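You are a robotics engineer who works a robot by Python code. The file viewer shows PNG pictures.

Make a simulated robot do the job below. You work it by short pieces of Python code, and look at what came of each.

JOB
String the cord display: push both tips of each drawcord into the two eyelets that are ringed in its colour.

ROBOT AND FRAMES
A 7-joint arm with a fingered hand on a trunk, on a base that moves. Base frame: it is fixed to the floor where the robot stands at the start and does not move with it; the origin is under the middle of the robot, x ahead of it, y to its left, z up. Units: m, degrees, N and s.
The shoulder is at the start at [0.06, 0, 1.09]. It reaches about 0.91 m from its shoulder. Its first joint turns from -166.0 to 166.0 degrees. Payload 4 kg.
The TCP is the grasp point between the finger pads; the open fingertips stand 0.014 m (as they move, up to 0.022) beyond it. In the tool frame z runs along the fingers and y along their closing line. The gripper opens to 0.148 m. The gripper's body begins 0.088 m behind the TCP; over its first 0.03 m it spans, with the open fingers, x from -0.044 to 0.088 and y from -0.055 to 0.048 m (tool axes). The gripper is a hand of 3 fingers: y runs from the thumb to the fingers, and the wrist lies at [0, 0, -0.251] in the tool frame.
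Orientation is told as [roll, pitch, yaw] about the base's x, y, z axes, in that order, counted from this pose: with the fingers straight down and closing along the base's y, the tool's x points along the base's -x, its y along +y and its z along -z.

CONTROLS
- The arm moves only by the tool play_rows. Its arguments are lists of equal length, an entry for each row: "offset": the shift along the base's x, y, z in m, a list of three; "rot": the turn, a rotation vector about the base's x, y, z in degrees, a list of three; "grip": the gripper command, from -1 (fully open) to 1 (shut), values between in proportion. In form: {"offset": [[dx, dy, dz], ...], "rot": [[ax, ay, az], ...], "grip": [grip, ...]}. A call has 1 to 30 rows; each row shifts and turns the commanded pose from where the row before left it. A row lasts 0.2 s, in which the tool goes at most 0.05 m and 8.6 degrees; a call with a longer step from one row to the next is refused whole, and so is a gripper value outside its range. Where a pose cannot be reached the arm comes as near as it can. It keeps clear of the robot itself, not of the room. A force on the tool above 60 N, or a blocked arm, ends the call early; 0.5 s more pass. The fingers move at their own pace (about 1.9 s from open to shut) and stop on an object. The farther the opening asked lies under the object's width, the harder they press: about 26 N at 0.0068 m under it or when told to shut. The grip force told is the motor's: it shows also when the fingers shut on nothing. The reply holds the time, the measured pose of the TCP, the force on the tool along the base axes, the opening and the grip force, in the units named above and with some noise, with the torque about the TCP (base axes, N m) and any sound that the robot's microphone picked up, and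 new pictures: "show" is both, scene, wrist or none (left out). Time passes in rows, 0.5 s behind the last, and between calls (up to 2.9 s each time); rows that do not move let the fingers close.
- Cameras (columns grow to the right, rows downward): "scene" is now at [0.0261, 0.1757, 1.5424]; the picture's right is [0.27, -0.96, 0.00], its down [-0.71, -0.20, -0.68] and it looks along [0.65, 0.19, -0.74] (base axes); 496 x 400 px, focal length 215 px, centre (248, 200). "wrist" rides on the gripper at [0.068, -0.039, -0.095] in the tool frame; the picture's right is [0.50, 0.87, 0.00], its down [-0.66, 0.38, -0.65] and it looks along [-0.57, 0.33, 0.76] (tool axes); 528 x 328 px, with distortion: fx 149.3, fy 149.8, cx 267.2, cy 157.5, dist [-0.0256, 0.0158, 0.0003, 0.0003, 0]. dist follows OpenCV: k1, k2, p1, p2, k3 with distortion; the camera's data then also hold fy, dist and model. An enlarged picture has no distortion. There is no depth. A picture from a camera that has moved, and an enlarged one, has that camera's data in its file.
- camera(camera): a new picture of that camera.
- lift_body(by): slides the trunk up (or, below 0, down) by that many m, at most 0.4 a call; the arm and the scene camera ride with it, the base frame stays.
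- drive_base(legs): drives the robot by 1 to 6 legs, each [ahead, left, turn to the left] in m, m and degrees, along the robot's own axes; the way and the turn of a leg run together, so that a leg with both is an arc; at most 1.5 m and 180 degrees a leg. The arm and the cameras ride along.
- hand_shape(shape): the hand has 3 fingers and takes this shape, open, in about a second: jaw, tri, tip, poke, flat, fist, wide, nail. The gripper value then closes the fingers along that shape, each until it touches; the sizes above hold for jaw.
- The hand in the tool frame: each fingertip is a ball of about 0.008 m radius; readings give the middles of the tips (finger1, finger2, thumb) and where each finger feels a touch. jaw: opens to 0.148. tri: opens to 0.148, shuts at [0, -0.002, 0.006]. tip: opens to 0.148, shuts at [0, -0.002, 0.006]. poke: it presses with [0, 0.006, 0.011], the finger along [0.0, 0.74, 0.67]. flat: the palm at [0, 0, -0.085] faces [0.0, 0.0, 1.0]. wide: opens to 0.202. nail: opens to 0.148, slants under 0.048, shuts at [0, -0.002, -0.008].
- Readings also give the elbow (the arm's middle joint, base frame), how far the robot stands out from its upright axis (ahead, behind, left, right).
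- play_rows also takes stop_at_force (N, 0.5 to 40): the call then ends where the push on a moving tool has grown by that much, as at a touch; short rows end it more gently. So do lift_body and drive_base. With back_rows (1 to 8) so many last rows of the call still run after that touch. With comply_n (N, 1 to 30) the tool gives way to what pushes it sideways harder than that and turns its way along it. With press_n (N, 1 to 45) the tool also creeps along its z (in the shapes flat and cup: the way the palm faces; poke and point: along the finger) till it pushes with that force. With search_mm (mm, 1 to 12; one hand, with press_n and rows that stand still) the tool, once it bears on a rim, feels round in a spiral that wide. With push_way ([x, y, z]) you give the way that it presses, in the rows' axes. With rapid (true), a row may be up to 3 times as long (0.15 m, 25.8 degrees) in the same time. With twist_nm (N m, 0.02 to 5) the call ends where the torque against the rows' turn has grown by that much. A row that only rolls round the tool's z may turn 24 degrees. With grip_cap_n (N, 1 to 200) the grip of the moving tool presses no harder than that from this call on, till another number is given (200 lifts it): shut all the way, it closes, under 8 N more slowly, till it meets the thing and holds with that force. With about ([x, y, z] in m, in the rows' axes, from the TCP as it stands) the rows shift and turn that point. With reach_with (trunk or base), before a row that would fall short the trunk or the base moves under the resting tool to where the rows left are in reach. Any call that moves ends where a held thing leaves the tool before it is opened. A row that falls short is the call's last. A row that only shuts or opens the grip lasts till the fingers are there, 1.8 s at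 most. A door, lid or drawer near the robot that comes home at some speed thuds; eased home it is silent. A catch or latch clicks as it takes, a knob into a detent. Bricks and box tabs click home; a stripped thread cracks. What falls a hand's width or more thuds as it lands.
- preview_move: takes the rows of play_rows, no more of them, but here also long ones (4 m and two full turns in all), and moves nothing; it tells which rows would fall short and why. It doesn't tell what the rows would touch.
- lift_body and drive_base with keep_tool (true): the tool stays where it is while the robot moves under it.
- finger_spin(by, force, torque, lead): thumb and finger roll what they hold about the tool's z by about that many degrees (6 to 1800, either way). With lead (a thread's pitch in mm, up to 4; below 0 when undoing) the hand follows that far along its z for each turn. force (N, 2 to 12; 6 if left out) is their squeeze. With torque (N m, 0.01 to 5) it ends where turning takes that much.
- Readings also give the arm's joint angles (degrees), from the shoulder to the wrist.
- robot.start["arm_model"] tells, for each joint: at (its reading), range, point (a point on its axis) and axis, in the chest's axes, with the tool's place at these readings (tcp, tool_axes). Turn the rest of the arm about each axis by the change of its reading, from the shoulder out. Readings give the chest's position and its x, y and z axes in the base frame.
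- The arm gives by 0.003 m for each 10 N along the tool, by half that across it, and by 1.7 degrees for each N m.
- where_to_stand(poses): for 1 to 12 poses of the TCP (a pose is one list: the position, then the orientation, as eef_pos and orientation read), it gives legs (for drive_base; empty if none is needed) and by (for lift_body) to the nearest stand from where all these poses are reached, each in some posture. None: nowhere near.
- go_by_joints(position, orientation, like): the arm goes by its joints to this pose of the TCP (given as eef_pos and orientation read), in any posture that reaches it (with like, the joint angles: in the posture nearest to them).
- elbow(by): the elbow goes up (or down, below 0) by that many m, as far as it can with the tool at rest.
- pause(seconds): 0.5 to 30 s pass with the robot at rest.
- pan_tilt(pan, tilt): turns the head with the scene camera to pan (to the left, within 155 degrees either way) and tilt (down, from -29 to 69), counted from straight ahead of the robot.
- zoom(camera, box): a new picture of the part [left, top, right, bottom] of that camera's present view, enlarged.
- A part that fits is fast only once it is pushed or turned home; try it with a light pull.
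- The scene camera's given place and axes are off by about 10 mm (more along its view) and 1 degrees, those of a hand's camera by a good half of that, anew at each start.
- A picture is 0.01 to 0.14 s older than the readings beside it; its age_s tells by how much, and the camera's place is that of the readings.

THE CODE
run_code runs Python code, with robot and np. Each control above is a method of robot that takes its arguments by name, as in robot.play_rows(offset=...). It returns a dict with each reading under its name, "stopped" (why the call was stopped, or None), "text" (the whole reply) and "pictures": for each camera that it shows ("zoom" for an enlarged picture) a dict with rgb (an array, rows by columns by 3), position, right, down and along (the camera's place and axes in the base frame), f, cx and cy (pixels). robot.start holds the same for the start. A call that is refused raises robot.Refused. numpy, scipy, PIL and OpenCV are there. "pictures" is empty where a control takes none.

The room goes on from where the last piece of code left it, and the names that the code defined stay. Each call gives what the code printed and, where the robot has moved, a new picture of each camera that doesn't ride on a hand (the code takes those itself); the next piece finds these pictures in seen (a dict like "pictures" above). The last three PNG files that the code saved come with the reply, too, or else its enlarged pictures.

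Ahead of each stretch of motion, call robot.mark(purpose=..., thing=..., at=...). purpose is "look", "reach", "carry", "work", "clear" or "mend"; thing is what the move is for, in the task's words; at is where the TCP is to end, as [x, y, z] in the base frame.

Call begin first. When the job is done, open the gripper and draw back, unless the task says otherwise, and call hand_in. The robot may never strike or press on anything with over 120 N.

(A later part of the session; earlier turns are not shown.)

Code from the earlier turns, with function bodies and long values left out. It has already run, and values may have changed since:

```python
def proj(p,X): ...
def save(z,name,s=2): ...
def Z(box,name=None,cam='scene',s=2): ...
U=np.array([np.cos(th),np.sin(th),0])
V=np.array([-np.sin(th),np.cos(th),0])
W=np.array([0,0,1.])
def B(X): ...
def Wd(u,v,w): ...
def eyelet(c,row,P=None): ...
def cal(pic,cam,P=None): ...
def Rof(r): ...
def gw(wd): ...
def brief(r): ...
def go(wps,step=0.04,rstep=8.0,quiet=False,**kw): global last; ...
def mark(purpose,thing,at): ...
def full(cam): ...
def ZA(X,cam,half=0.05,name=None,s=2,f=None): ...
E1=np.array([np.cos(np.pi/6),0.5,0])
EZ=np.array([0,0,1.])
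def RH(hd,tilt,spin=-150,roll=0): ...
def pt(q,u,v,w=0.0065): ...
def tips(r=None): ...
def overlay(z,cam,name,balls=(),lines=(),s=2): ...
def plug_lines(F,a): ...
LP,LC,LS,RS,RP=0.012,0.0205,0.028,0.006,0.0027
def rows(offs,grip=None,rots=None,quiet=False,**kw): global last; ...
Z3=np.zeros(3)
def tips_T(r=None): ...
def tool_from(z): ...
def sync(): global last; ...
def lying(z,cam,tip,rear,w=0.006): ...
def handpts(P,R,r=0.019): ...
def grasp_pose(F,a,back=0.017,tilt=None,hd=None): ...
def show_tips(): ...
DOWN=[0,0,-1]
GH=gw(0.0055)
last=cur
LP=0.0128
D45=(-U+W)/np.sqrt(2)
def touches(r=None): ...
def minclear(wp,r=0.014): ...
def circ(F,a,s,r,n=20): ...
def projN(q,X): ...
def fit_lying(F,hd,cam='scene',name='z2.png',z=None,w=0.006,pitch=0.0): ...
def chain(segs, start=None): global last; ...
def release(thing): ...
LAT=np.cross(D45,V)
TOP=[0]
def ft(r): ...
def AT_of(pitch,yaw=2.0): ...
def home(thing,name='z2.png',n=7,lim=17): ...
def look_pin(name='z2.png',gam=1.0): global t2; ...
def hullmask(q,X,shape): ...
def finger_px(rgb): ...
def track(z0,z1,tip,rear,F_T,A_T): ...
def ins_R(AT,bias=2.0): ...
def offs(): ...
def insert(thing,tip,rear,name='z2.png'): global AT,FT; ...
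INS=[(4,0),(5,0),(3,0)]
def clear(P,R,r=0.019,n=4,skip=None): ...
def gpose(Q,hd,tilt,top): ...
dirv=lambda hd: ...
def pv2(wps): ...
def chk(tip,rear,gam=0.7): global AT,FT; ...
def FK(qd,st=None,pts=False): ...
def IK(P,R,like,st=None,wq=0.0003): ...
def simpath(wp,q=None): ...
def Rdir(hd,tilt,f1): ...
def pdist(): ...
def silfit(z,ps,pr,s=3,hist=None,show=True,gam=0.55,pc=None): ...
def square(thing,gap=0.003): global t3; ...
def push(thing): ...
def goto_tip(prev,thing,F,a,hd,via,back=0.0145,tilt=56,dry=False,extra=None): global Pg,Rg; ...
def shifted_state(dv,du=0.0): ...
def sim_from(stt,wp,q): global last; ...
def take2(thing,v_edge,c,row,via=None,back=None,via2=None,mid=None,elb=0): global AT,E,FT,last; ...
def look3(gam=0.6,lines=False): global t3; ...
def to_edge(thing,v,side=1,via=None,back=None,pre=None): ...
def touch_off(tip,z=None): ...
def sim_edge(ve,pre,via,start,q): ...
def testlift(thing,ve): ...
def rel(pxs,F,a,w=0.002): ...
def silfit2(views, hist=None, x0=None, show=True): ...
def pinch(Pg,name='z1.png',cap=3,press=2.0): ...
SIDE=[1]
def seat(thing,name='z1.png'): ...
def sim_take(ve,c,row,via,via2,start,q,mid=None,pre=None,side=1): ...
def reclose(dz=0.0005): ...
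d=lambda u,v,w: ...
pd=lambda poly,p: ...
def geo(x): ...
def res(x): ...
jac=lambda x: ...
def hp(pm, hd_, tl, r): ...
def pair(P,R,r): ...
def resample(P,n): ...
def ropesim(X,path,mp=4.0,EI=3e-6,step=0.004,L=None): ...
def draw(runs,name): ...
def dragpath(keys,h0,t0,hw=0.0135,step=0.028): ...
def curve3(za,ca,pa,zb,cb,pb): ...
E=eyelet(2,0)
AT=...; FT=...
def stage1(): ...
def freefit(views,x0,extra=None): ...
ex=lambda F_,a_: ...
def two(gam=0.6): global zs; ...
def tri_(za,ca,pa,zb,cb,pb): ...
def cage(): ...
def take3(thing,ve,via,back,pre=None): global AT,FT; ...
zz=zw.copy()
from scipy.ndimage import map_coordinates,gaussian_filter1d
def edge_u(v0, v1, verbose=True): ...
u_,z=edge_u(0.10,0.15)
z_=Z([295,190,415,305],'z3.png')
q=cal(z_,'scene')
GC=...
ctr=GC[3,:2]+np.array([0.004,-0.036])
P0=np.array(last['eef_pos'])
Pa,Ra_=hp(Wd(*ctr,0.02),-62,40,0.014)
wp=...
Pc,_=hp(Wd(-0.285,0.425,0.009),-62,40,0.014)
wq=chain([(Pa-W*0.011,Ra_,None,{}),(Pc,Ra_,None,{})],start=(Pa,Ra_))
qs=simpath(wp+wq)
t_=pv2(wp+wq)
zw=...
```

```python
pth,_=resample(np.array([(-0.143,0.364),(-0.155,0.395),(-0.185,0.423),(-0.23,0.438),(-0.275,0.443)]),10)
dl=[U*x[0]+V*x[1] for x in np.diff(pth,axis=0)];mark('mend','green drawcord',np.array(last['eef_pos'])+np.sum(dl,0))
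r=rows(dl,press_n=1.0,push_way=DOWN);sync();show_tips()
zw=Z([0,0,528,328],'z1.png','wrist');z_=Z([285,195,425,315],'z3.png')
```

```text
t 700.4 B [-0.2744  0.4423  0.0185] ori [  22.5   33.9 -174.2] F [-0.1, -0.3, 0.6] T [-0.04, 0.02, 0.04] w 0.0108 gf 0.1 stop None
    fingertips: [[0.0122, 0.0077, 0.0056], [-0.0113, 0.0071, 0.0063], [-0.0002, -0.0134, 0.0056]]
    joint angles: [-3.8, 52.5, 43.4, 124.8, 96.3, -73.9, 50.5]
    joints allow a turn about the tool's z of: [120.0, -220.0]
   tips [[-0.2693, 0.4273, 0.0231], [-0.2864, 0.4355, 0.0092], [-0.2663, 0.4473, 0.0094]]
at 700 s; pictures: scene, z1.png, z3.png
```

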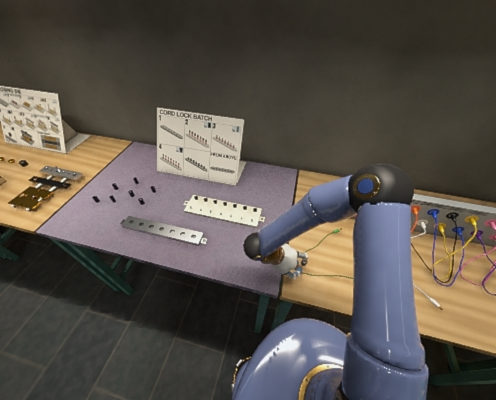

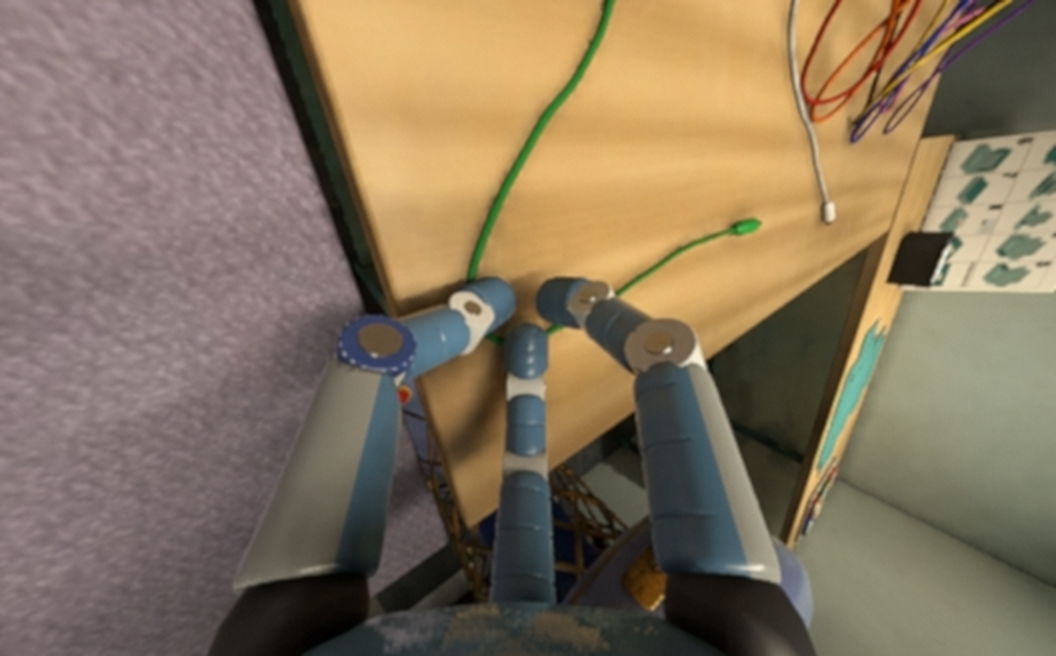

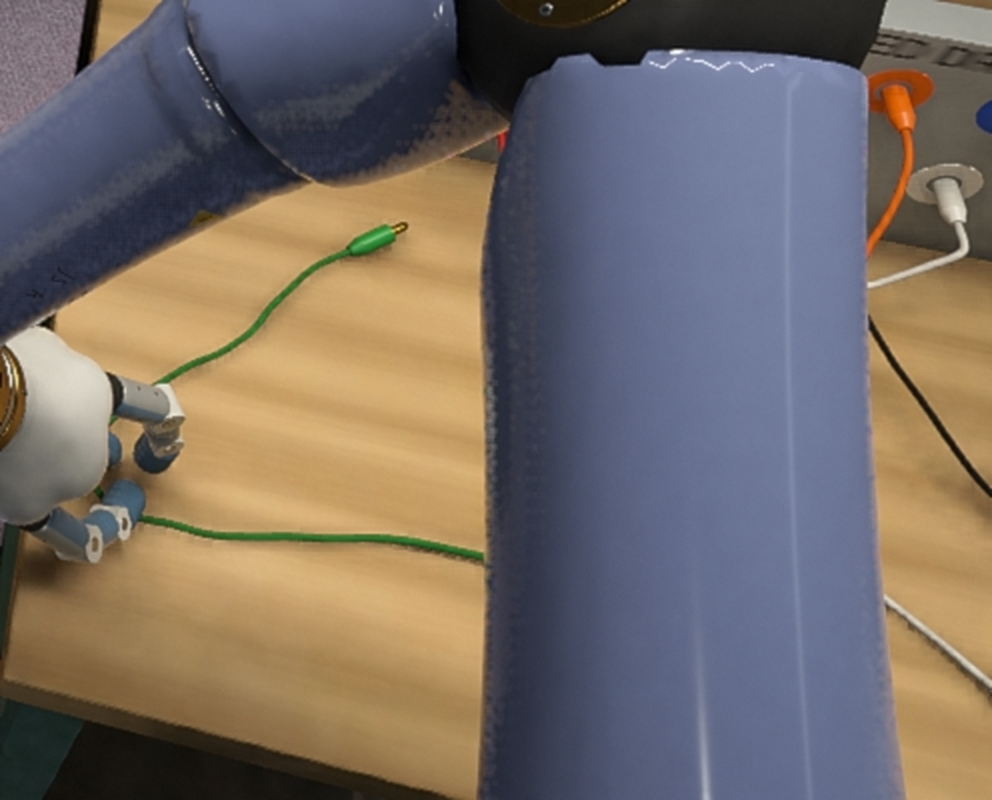

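```python
F,a,hd=lying(z_,'scene',(403,228),(351,249));F,a,hd=fit_lying(F,hd,z=ZA(F-0.01*a,'scene',0.04))
SIDE[0]=-1;Pg,Rg=grasp_pose(F,a,0.0142,hd=hd,tilt=56);P0=np.array(last['eef_pos']);st=(P0+dirv(-62)*0.008+W*0.005,Rof(last))
wp=[(st[0],None,None)]+chain([(Pg+W*0.022,Rg,gw(0.022),dict(via=Wd(-0.22,0.40,0.08),step=0.035)),(Pg+W*0.008,Rg,None,dict(step=0.008))],start=st);q1=simpath(wp)[-1];t_=pv2(wp);print(t_,q1,clear(Pg,Rg))
qs=sim_take(0.20,2,0,Wd(-0.13,0.27,0.19),Wd(-0.11,0.13,0.21),(Pg,Rg),q1,side=-1)
if t_.startswith('every'):
    mark('reach','green drawcord tip',Pg);r=go(wp);sync();show_tips()
    zw=Z([235,130,285,180],None,'wrist');zz=zw.copy();zz['rgb']=(255*(zw['rgb']/255.)**0.65).astype(np.uint8);overlay(zz,'wrist','z1.png',lines=plug_lines(F,a),s=2);
```

```text
F [-0.0756  0.2961  0.006 ] hd -52.4 len 0.039
lying [-0.0759  0.297   0.006 ] hd -49.9
every row is in reach [  5.  57.  28. 109.  69. -70.  32.] {'f1tip': 0.066, 'f1dip': 0.069, 'thtip': 0.07, 'thdip': 0.08}
0.2 10 14 edge [ 13.  49.  30.  91.  79. -76.  61.] end [ 31.  58.  -1. 109. -36. -65.  68.] max j6 -65.0 lim [133.  60. 115.  22.  85.  39. 101.] [('thtip', 0.019), ('thtip', 0.019), ('thdip-11', 0.022)] {'f2tip': -0.001, 'thtip': -0.0, 'f2dip': 0.009, 'f1tip': 0.01, 'thdip': 0.01, 'palm': 0.019, 'f2tip-11': 0.02}
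t 702.9 B [-0.0839  0.3099  0.0279] ori [  36.3   45.8 -153.5] F [0.2, 0.3, -0.6] T [0.01, 0.06, -0.02] w 0.021 gf 0.2 stop None
    fingertips: [[0.0161, 0.0096, 0.0063], [-0.017, 0.0096, 0.0059], [0.0, -0.0197, 0.0059]]
    joint angles: [5.3, 57.1, 27.8, 109.0, 69.4, -69.5, 31.7]
    joints allow a turn about the tool's z of: [180.0, -210.0]
   tips [[-0.0751, 0.2985, 0.0383], [-0.0984, 0.3005, 0.0148], [-0.0724, 0.3222, 0.0149]]
at 703 s; pictures: scene, z2.png, z1.png
```

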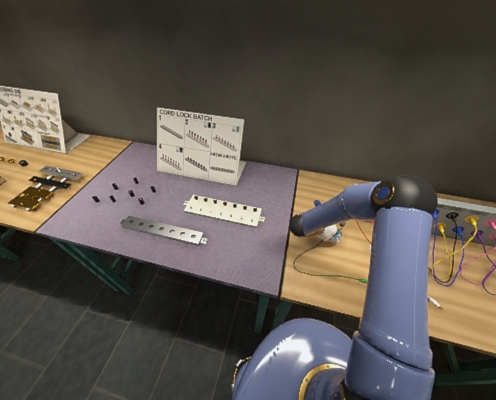

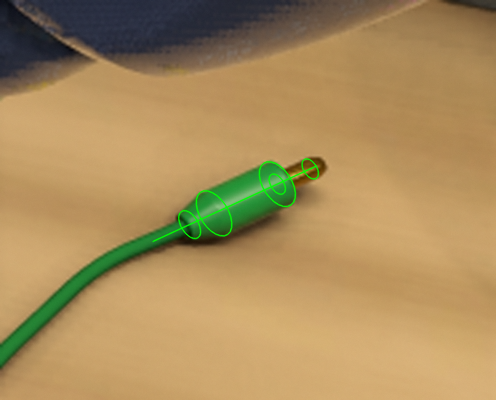

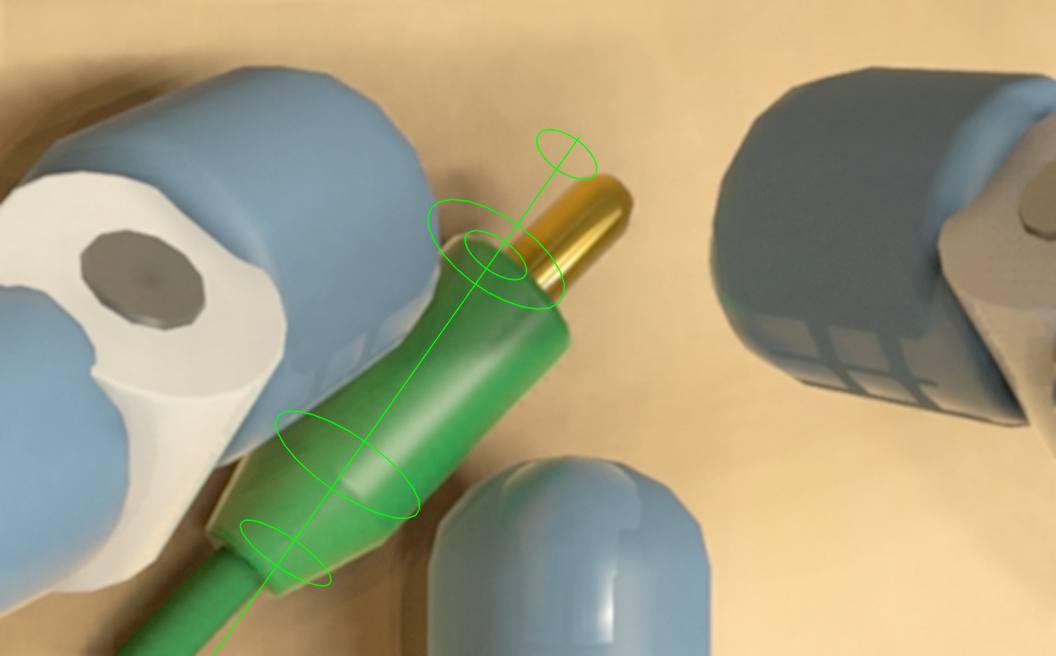

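```python
X_,e_=tri_(zw,'wrist',(603,205),z_,'scene',(402,228));q=cal(zw,'wrist');Rr_=pt(q,243,563,0.0045);a3=(X_-Rr_)/np.linalg.norm(X_-Rr_)
F=X_-(LP-RP)*a3;hd=np.degrees(np.arctan2(a3@V,a3@U));a=dirv(hd);print(B(X_),e_,np.linalg.norm(X_-Rr_),hd,np.degrees(np.arcsin(a3[2])))
Pg,Rg=grasp_pose(F,a,0.0138,hd=hd,tilt=56);print(B(Pg)-B(last['eef_pos']))
if e_<0.002 and abs(hd+52)<10:
    r=go([(Pg+W*0.006,Rg,None)],quiet=True)
    print(pinch(Pg,press=2.4));print(touches(),tips_T())
```

```text
[-0.07279674  0.2898311   0.01064255] 0.0005332378440400515 0.03858250147628877 -55.39729003071798 9.160791140879985
[-0.00164947 -0.00081169 -0.00721696]
t 2.0 f0 0.4 pinch dist 0.0244 h 0.0089 [True, True] top touch False gf 2.9 w 0.0098 Fz -0.7 None
   tips [[-0.0822, 0.3039, 0.0222], [-0.0956, 0.3016, 0.0095], [-0.0767, 0.3168, 0.0074]]
True
[None, array([-0.0085,  0.0017,  0.0071]), array([-0.0024, -0.0094,  0.0068])] [[ 0.0076  0.004   0.0039]
 [-0.0105  0.0078  0.0062]
 [-0.0007 -0.0145  0.006 ]]
at 706 s; pictures: scene, z1.png
```

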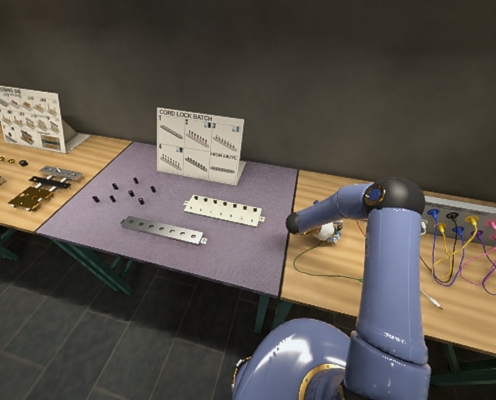

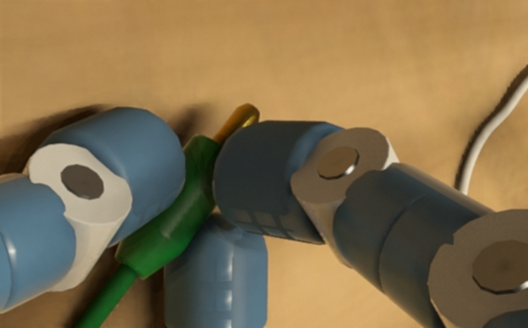

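```python
def erel(ve):
    P_=np.array(last['eef_pos']);s=SIDE[0];v0,v1=sorted((ve+s*0.05,ve+s*0.10));eu,z=edge_u(v0,v1,False);P2,Rt=tool_from(z)
    P2=P2.copy();P2[2]=(P2[2]+P_[2])/2;b=P2+Rt@(-0.5*0.0135*E1+0.0062*EZ)-Wd(eu,0,0.170);return b@LAT,b@D45,eu
def seat2(thing,ve,lat0=-0.0005,up0=0.0):
    lat,up,eu=erel(ve);print('hover lat,up,eu',np.round([lat,up,eu],4),pdist())
    if abs(eu)>0.005: return False
    mark('work',thing,np.array(last['eef_pos'])-D45*up);n=int(np.ceil((up-0.009)/0.003))
    r=rows([-D45*(up-0.009)/n-LAT*(lat-lat0)*0.8*(i==0) for i in range(n)],quiet=True)
    if r['stopped']: brief(r);return False
    lat,up,eu=erel(ve);f=np.array(r['wrist_force'])@D45;print('touch',np.round([lat,up,eu],4),'F',round(f,1))
    st=-D45*(up-up0)/4-LAT*(lat-lat0)*0.7/4
    r=rows([st]*4+[Z3],[gw(0.012)]*5 if f>1.2 else [GH,GH]+[gw(0.012)]*3,quiet=True);print('pressed',np.round(erel(ve),4),'F',r['wrist_force'],r['stopped'],tips_T().tolist())
    r=rows([Z3,Z3],1.0,grip_cap_n=3,quiet=True);print('closed',[t is not None for t in touches()],r['grip_force'],r['wrist_force'],r['stopped'],tips_T().tolist());m=cage()
    save(Z([235,115,315,185],None,'wrist'),'z1.png',2);return min(m)>2
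def take3(thing,ve,via,back,pre=None,**kw):
    global FT,AT
    wp,Pe=to_edge(thing,ve,side=SIDE[0],via=via,back=back,pre=pre);wp[-1]=(wp[-1][0]-U*0.002,)+tuple(wp[-1][1:])
    r=go(wp+[(None,None,None)],rstep=8.5,grip_cap_n=2.2,quiet=True);print('at edge',r['t'],r['joint angles'],r['stopped'])
    if r['stopped']: return False
    FT=np.array([0.004,0.001,0.0197]);AT=AT_of(72);return seat2(thing,ve,**kw)
SIDE[0]=-1;print(take3('green drawcord tip',0.20,Wd(-0.13,0.27,0.19),-a*0.005))
```

```text
at edge 709.3 [12.0, 49.0, 28.4, 91.6, 79.3, -75.3, 61.4] None
hover lat,up,eu [0.0012 0.0142 0.001 ] 0.0227
touch [-0.001   0.0096  0.001 ] F 0.4
pressed [-0.003   0.0014 -0.0002] F [-1.4, 0.0, 2.7] None [[0.0095, 0.0051, 0.0045], [-0.0118, 0.0085, 0.0067], [0.0, -0.0151, 0.0063]]
closed [True, True, True] 2.5 [-0.4, -0.8, 0.6] None [[0.01, 0.0055, 0.0051], [-0.0112, 0.0079, 0.0066], [-0.0009, -0.0133, 0.0059]]
cage centre [-1.4 -0.4] r 12.9 margins f1f2,f2th,thf1 [7.2, 5.2, 6.9]
True
at 712 s; pictures: scene, z1.png
```

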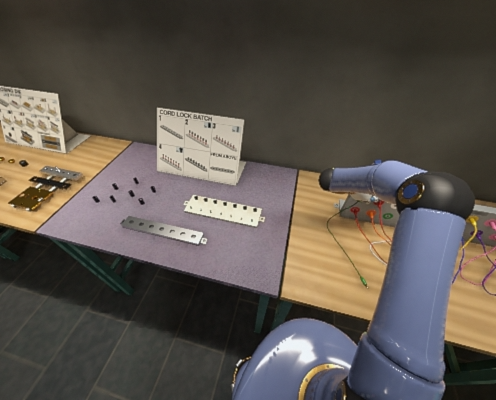

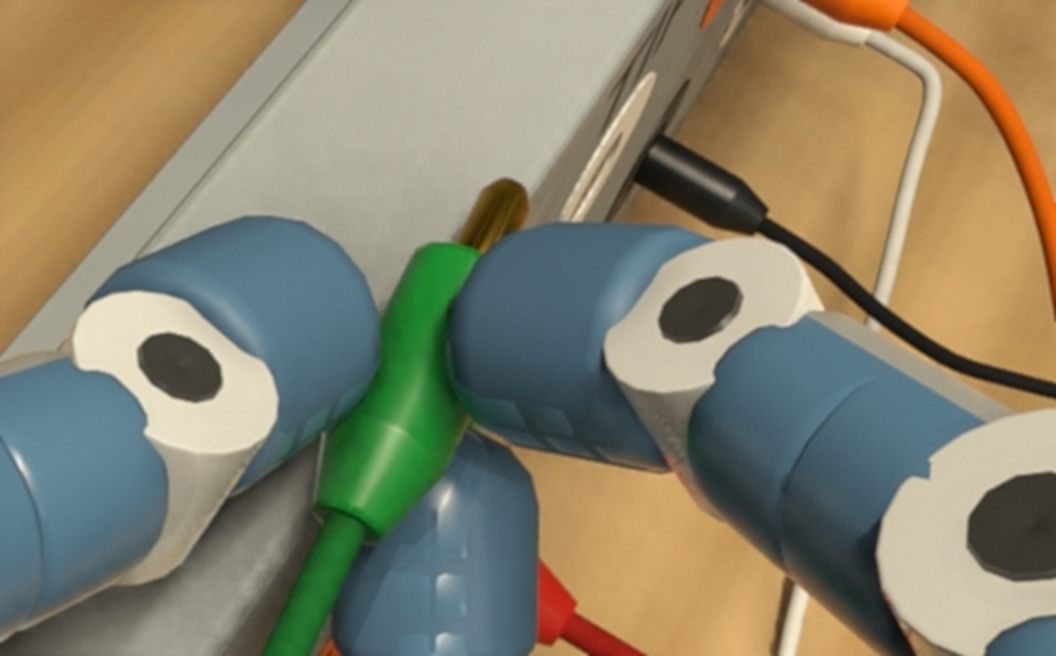

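```python
def to_eye(thing,c,row,via2,mid=None):
    global E
    E=eyelet(c,row);Ri=ins_R(AT);Pi=E-U*(LP+0.008)-Ri@FT;mark('carry',thing,E-Ri@FT);P0=np.array(last['eef_pos'])
    off=[(P0+D45*0.005,None,None),(P0+D45*0.017,None,None)]
    wp=off+chain((mid or [])+[(Pi,Ri,None,dict(via=via2))],start=(off[-1][0],Rof(last)));qs=simpath(wp);t_=pv2(wp)
    print(t_,qs[-1],qs[:,5].max(),sorted(minclear(wp[2:-1],0.013),key=lambda x:x[1])[:2])
    if not t_.startswith('every') or qs[:,5].max()>-12: return False
    r=go(wp+[(None,None,None)],rstep=8.5,grip_cap_n=8,quiet=True);print('at eyelet',r['t'],r['stopped'],r['grip_force']);cage();look_pin();return True
AT=AT_of(66);FT=np.array([0.004,0.001,0.0197])
to_eye('green drawcord tip',2,0,Wd(-0.11,0.135,0.21))
```

```text
every row is in reach [ 33.  54.   3. 110. -33. -55.  66.] -55.0 [('thtip', 0.019), ('thdip-11', 0.022)]
at eyelet 716.0 None 5.2
cage centre [-2.2 -0.2] r 11.4 margins f1f2,f2th,thf1 [6.7, 3.3, 6.9]
at 717 s; pictures: scene, z2.png
```

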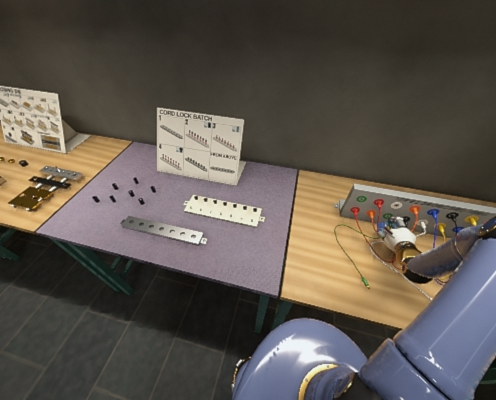

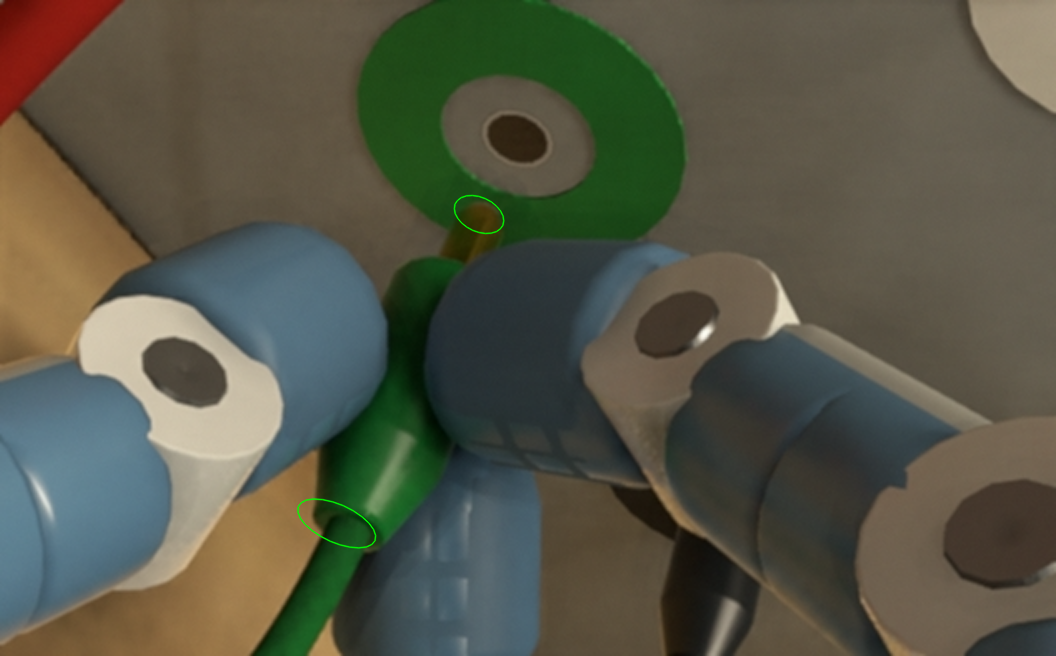

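```python
chk((476,226),(347,527),gam=0.55);print(tips_T())
```

```text
FT [0.0029 0.0017 0.0202] AT [0.343 0.16  0.926] pitch 67.8 yaw 1.9 tips [[-0.0127, 0.0007, 0.0116], [-0.0168, -0.0115, -0.0019], [-0.0159, 0.0103, -0.0037]] res [-0.1  0.3  0.3 -0.8 -0.5  1.1  1.4  1. ]
off [-7.4 -2.5 -3.4] hd -0.4 pitch 1.1
hand at home {'f1tip': 0.001, 'thtip': 0.007, 'f2tip': 0.008, 'f1dip': 0.01, 'thdip-10': 0.019} el 19.1 palm h 0.099
[[ 0.0082  0.0045  0.004 ]
 [-0.0099  0.0082  0.0057]
 [-0.0004 -0.0115  0.0065]]
at 717 s; pictures: z2.png
```

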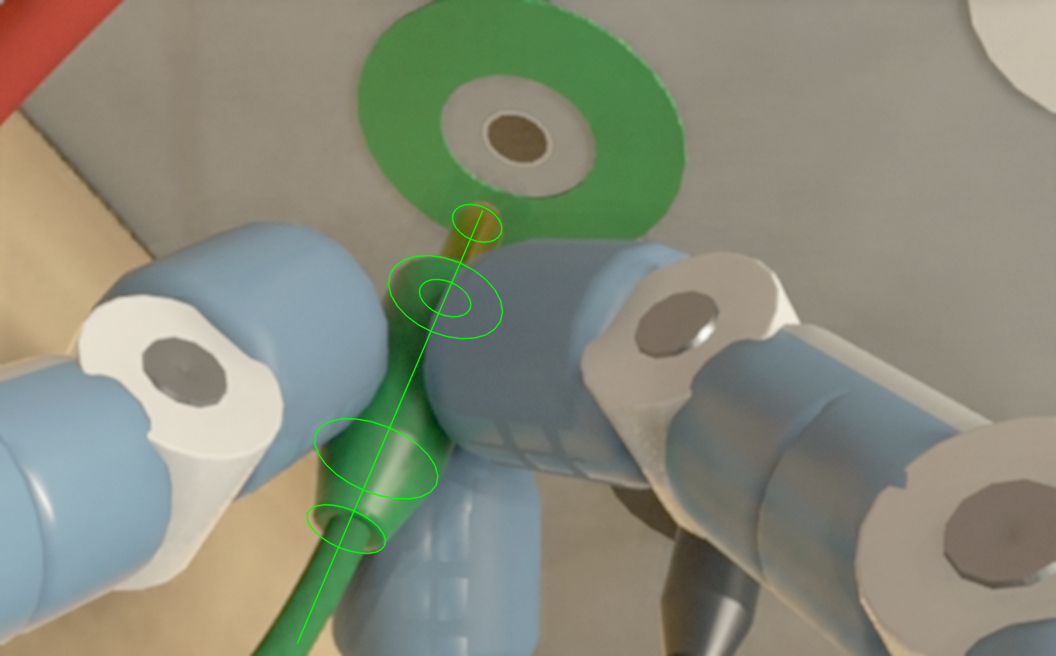

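```python
ok=insert('green drawcord tip',(476,226),(347,527));print(ok);cage()
```

```text
FT [0.0029 0.0017 0.0202] AT [0.343 0.16  0.926] pitch 67.8 yaw 1.9 tips [[-0.0127, 0.0007, 0.0116], [-0.0168, -0.0115, -0.0019], [-0.0159, 0.0103, -0.0037]] res [-0.1  0.3  0.3 -0.8 -0.5  1.1  1.4  1. ]
off [-7.4 -2.5 -3.4] hd -0.4 pitch 1.1
tracked [[476, 226], [347, 525]]
off [-2.6  0.5  0.8] hd -0.4 pitch 2.8
stage1 (array([-4.1,  0.6, -0.3]), array([0.01, 0.03, 0.01])) False off [ 6.3  0.4 -0.9] hd -0.4 pitch 2.6
home (array([-9.3,  0.2,  1.2]), array([ 0.02, -0.  ,  0.03])) ['heard: snap'] False gf 15.7
pull 4.8 [] None
virtual depth 0.0143
True
cage centre [-3.  -1.3] r 11.2 margins f1f2,f2th,thf1 [7.7, 1.6, 6.9]
at 722 s; pictures: scene, z1.png, z2.png
```

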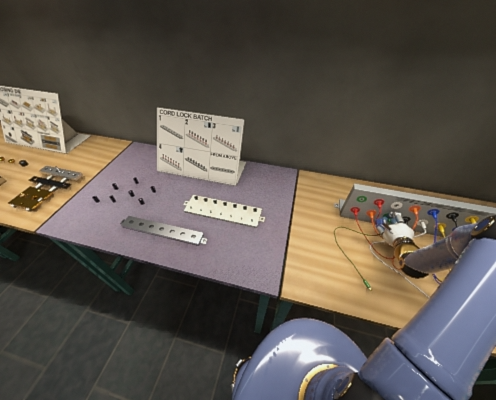

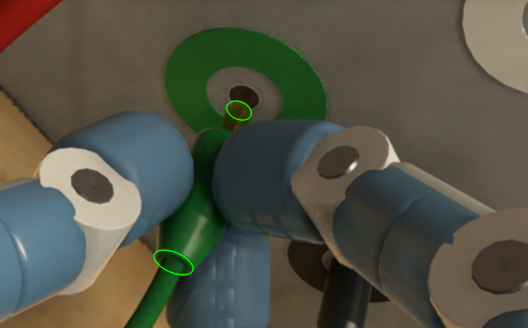

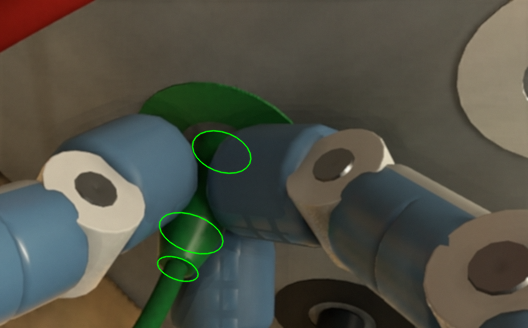

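```python
INS.append((2,0))
z_=Z([325,205,455,320],'z3.png')
zg=Z([352,274,382,298],'z1.png')
```

```text
at 722 s; pictures: z3.png, z1.png
```

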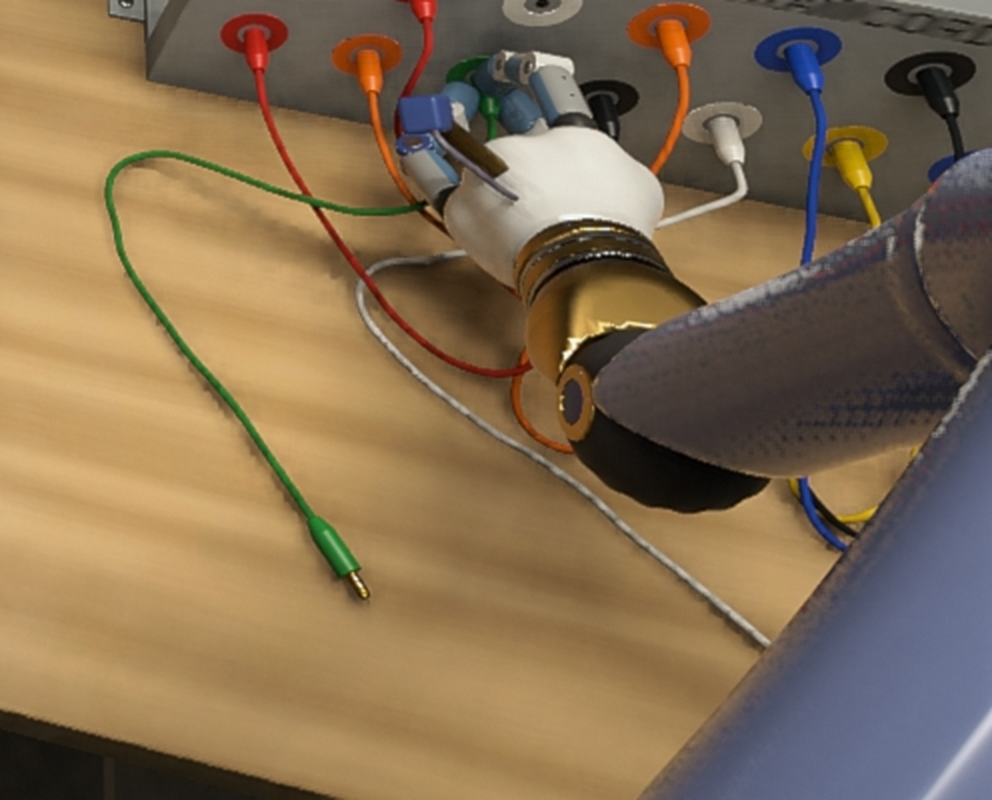

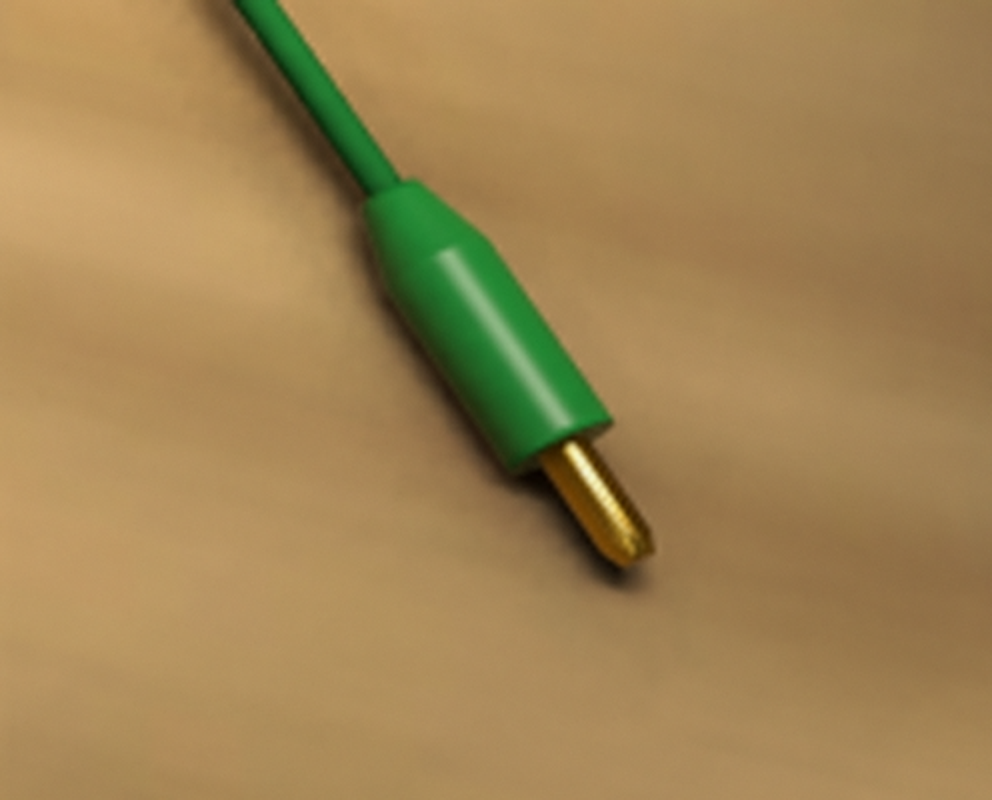

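```python
F,a,hd=lying(zg,'scene',(625,537),(390,197));F,a,hd=fit_lying(F,hd,z=ZA(F-0.01*a,'scene',0.04))
P0=np.array(last['eef_pos']);st=(P0-U*0.04+W*0.014,Rof(last))
for h_ in (-130,-138,hd):
    Pg,Rg=grasp_pose(F,a,0.0142,hd=h_,tilt=56)
    wp=chain([(Wd(-0.16,0.16,0.11),RH(-40,58),None,dict(via=Wd(-0.12,0.125,0.105),step=0.04,rstep=8)),(Pg+W*0.022,Rg,gw(0.022),dict(via=Wd(-0.25,0.22,0.11),step=0.035,rstep=8)),(Pg+W*0.008,Rg,None,dict(step=0.008))],start=st)
    qs=simpath([(st[0],None)]+wp);print(round(h_),len(wp),pv2([(st[0],None,None)]+wp+[(Pg-W*0.003,None,None)])[:150],qs[-1],qs[:,5].max(),sorted(minclear(wp,0.019),key=lambda x:x[1])[:2])
qs=sim_take(0.20,0,1,Wd(-0.2,0.21,0.20),Wd(-0.11,0.23,0.21),(Pg,Rg),qs[-1],side=-1)
```

```text
F [-0.2876  0.2057  0.006 ] hd -147.5 len 0.0372
lying [-0.287   0.2057  0.006 ] hd -147.8
-130 20 every row is in reach [  4.  58.  11.  95. 134. -81.  45.] -50.0 [('thtip-20', 0.03), ('f1tip', 0.072)]
-138 21 every row is in reach [  6.  60.  11.  89. 139. -85.  45.] -50.0 [('thtip-20', 0.03), ('f1tip', 0.072)]
-148 22 every row is in reach [  8.  63.  10.  83. 145. -89.  46.] -50.0 [('thtip-20', 0.03), ('wrist', 0.046)]
0.2 12 14 edge [ -6.  45.   3.  91.  92. -61.  62.] end [  0.  46. -17. 124. -17. -68.  75.] max j6 -58.0 lim [155.  56. 130.  17.  19.  26.  92.] [('thtip', 0.018), ('thtip', 0.024), ('thtip', 0.026)] {'f2tip': -0.001, 'thtip': -0.0, 'f2dip': 0.009, 'f1tip': 0.01, 'thdip': 0.01, 'palm': 0.019, 'f2tip-11': 0.02}
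at 722 s; pictures: scene, z2.png
```

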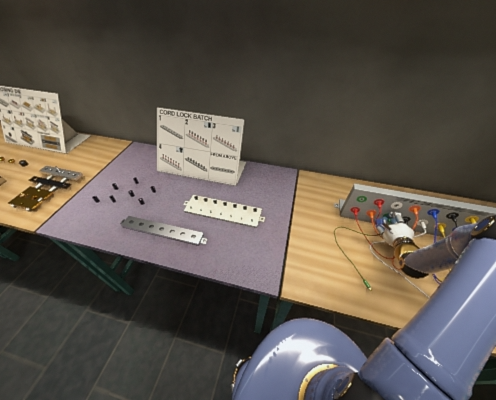

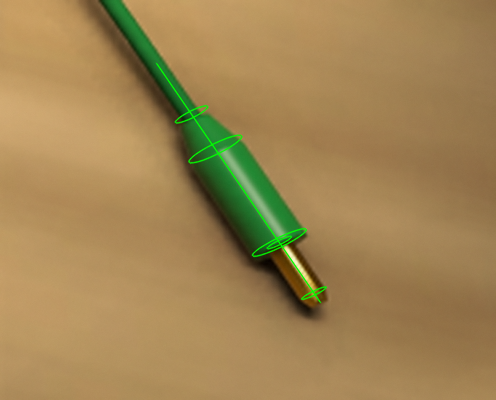

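```python
Pg,Rg=grasp_pose(F,a,0.0142,hd=-144,tilt=56)
wp=chain([(Wd(-0.16,0.16,0.11),RH(-40,58),None,dict(via=Wd(-0.12,0.125,0.105),step=0.04,rstep=8)),(Pg+W*0.022,Rg,gw(0.022),dict(via=Wd(-0.25,0.22,0.11),step=0.035,rstep=8)),(Pg+W*0.008,Rg,None,dict(step=0.008))],start=st)
go(release('green drawcord tip'),quiet=True);mark('reach','second green drawcord tip',Pg);TOP[0]=0
r=go(wp,rstep=8.5);sync();show_tips()
zw=Z([235,130,285,180],None,'wrist');zz=zw.copy();zz['rgb']=(255*(zw['rgb']/255.)**0.65).astype(np.uint8);overlay(zz,'wrist','z1.png',lines=plug_lines(F,a),s=2)
zs=ZA(F-0.01*a,'scene',0.04);overlay(zs,'scene','z2.png',lines=plug_lines(F,a),s=2);
```

```text
t 728.6 B [-0.2746  0.2157  0.0251] ori [ 36.5  46.5 112.8] F [0.4, -0.9, -1.5] T [-0.04, -0.02, 0.0] w 0.0217 gf 0.1 stop None
    fingertips: [[0.0164, 0.009, 0.006], [-0.0159, 0.0084, 0.005], [0.0004, -0.0188, 0.0057]]
    joint angles: [6.6, 62.2, 9.9, 85.2, 142.5, -87.6, 46.2]
    joints allow a turn about the tool's z of: [140.0, -230.0]
   tips [[-0.2867, 0.206, 0.0374], [-0.2825, 0.2282, 0.0142], [-0.2645, 0.202, 0.0145]]
at 729 s; pictures: scene, z1.png, z2.png
```

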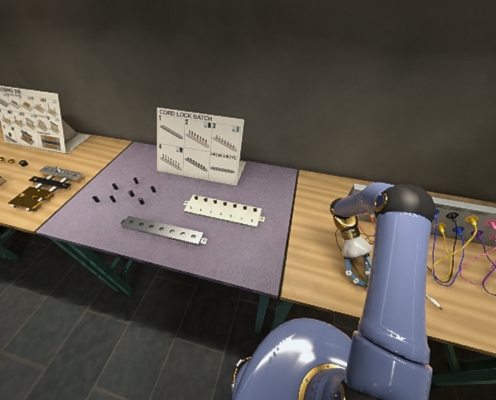

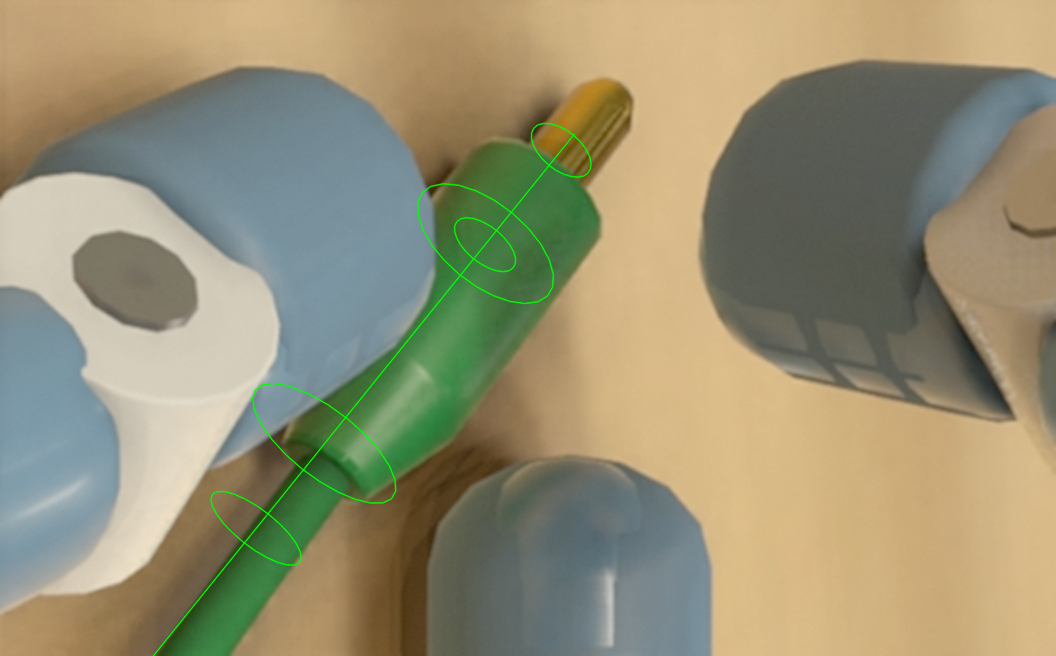

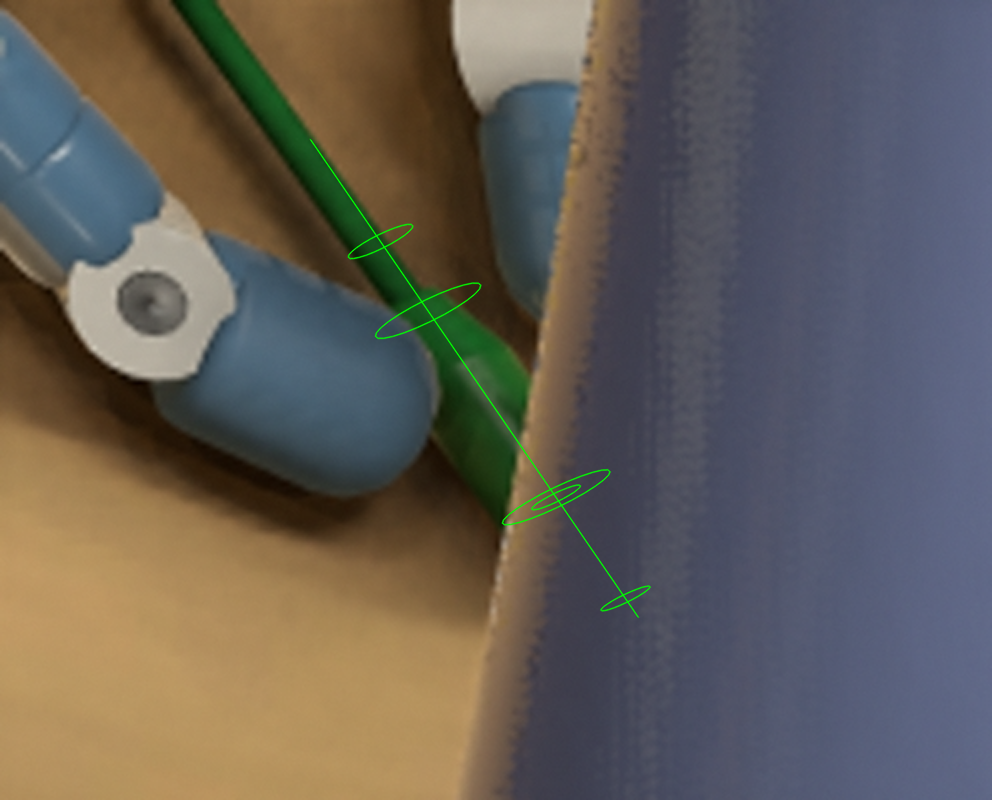

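```python
F,a,hd=lying(zw,'wrist',(601,109),(332,467));zw2=Z([235,130,285,180],None,'wrist');print(np.abs(zw2['rgb'].astype(float)-zw['rgb']).mean())
Pg,Rg=grasp_pose(F,a,0.0140,hd=-144,tilt=56);print(B(Pg)-B(last['eef_pos']))
r=go([(Pg+W*0.006,Rg,None)],quiet=True)
print(pinch(Pg,press=2.4));print(touches(),tips_T())
```

```text
F [-0.2927  0.203   0.006 ] hd -146.0 len 0.0375
1.2710681510224193
[-0.0061231  -0.00399931 -0.00599226]
t 1.9 f0 -0.2 pinch dist 0.0249 h 0.0089 [True, True] top touch False gf 2.9 w 0.0104 Fz 0.3 None
   tips [[-0.2864, 0.2049, 0.022], [-0.2891, 0.2187, 0.0091], [-0.2747, 0.1984, 0.0085]]
True
[None, array([-0.0102,  0.002 ,  0.0075]), array([-0.0038, -0.0081,  0.007 ])] [[ 0.0068  0.0044  0.0042]
 [-0.0117  0.0083  0.0066]
 [ 0.0006 -0.0133  0.0071]]
at 732 s; pictures: scene, z1.png
```

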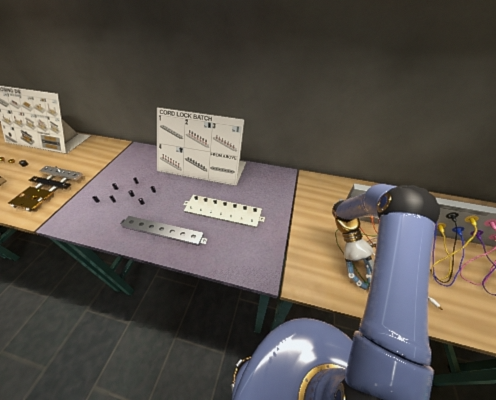

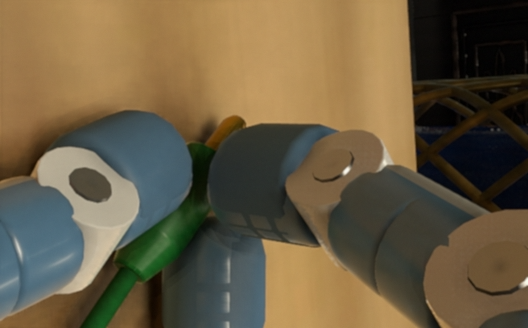

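```python
SIDE[0]=-1;print(take3('second green drawcord tip',0.20,Wd(-0.2,0.21,0.20),-a*0.004,lat0=-0.001,up0=-0.0003))
```

```text
at edge 735.0 [-5.9, 44.6, 2.9, 92.4, 92.1, -61.4, 62.7] None
hover lat,up,eu [0.0013 0.0176 0.0008] 0.0238
touch [-0.002   0.0083  0.0004] F 0.3
pressed [-0.0024  0.0001  0.0002] F [1.0, 0.3, 3.5] None [[0.0108, 0.0047, 0.0047], [-0.0119, 0.0086, 0.0062], [0.0007, -0.0149, 0.0056]]
closed [True, True, True] 2.9 [-0.2, 0.2, 0.6] None [[0.0105, 0.0051, 0.0061], [-0.0081, 0.0066, 0.0062], [-0.0004, -0.0156, 0.0073]]
cage centre [ 0.5 -2.9] r 12.8 margins f1f2,f2th,thf1 [8.7, 5.0, 5.1]
True
at 738 s; pictures: scene, z1.png
```

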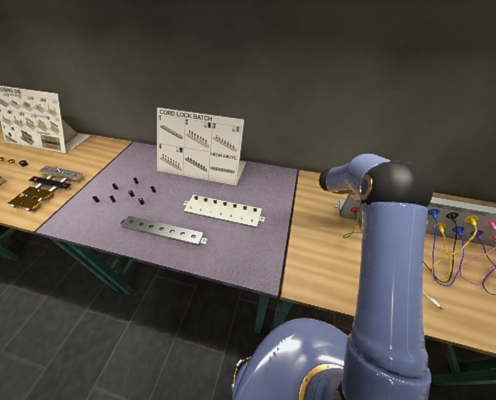

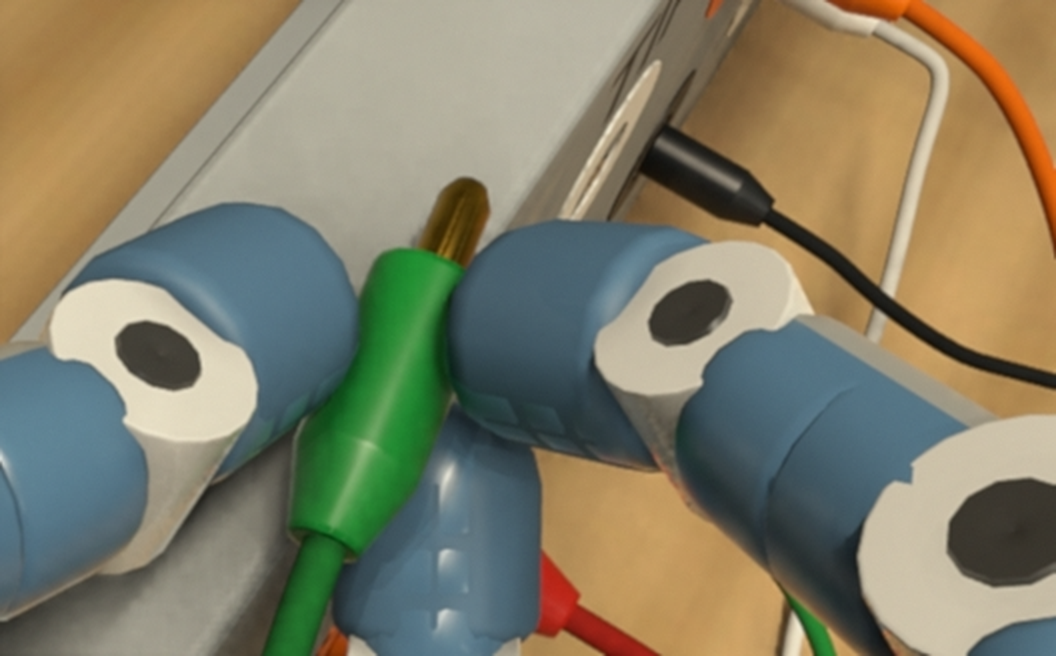

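```python
AT=AT_of(68,4);FT=np.array([0.004,-0.001,0.0197])
to_eye('second green drawcord tip',0,1,Wd(-0.10,0.23,0.20))
```

```text
every row is in reach [  1.  42. -13. 125. -11. -59.  70.] -58.0 [('thtip', 0.015), ('thtip', 0.02)]
at eyelet 742.3 None 8.0
cage centre [-0.8 -3. ] r 12.1 margins f1f2,f2th,thf1 [9.2, 2.8, 5.5]
at 742 s; pictures: scene, z2.png
```

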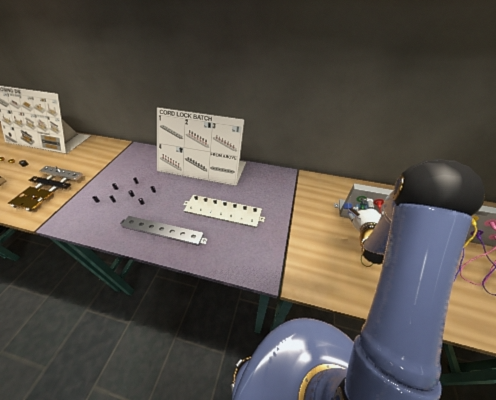

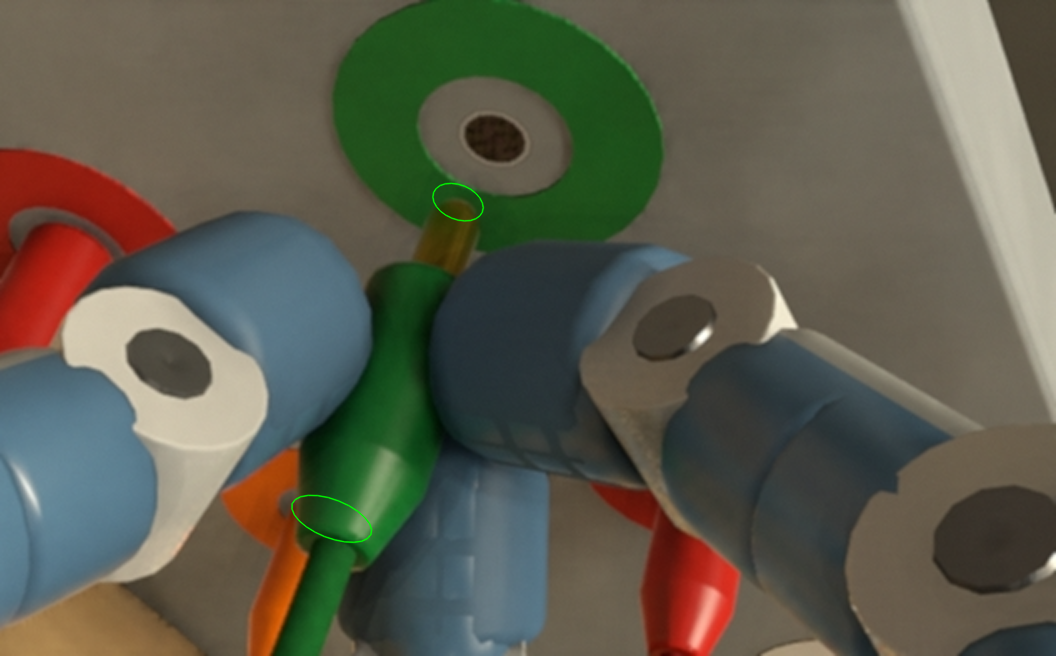

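```python
chk((453,223),(333,547),gam=0.55);print(tips_T())
```

```text
FT [ 0.0037 -0.0011  0.0169] AT [0.356 0.108 0.928] pitch 68.6 yaw 4.8 tips [[-0.0086, -0.0023, 0.0108], [-0.0136, -0.0116, -0.0007], [-0.0127, 0.0114, -0.0054]] res [ 0.1 -1.3 -0.2  1.4 -0.2 -0.1  0.3  0.8]
off [-10.2   0.7  -1.2] hd 0.8 pitch 2.5
hand at home {'f1tip': -0.002, 'thtip': 0.003, 'f2tip': 0.005, 'f1dip': 0.008, 'thdip': 0.019} el 18.2 palm h 0.162
[[ 0.0083  0.005   0.0052]
 [-0.0072  0.0073  0.0054]
 [ 0.0003 -0.015   0.0062]]
at 742 s; pictures: z2.png
```

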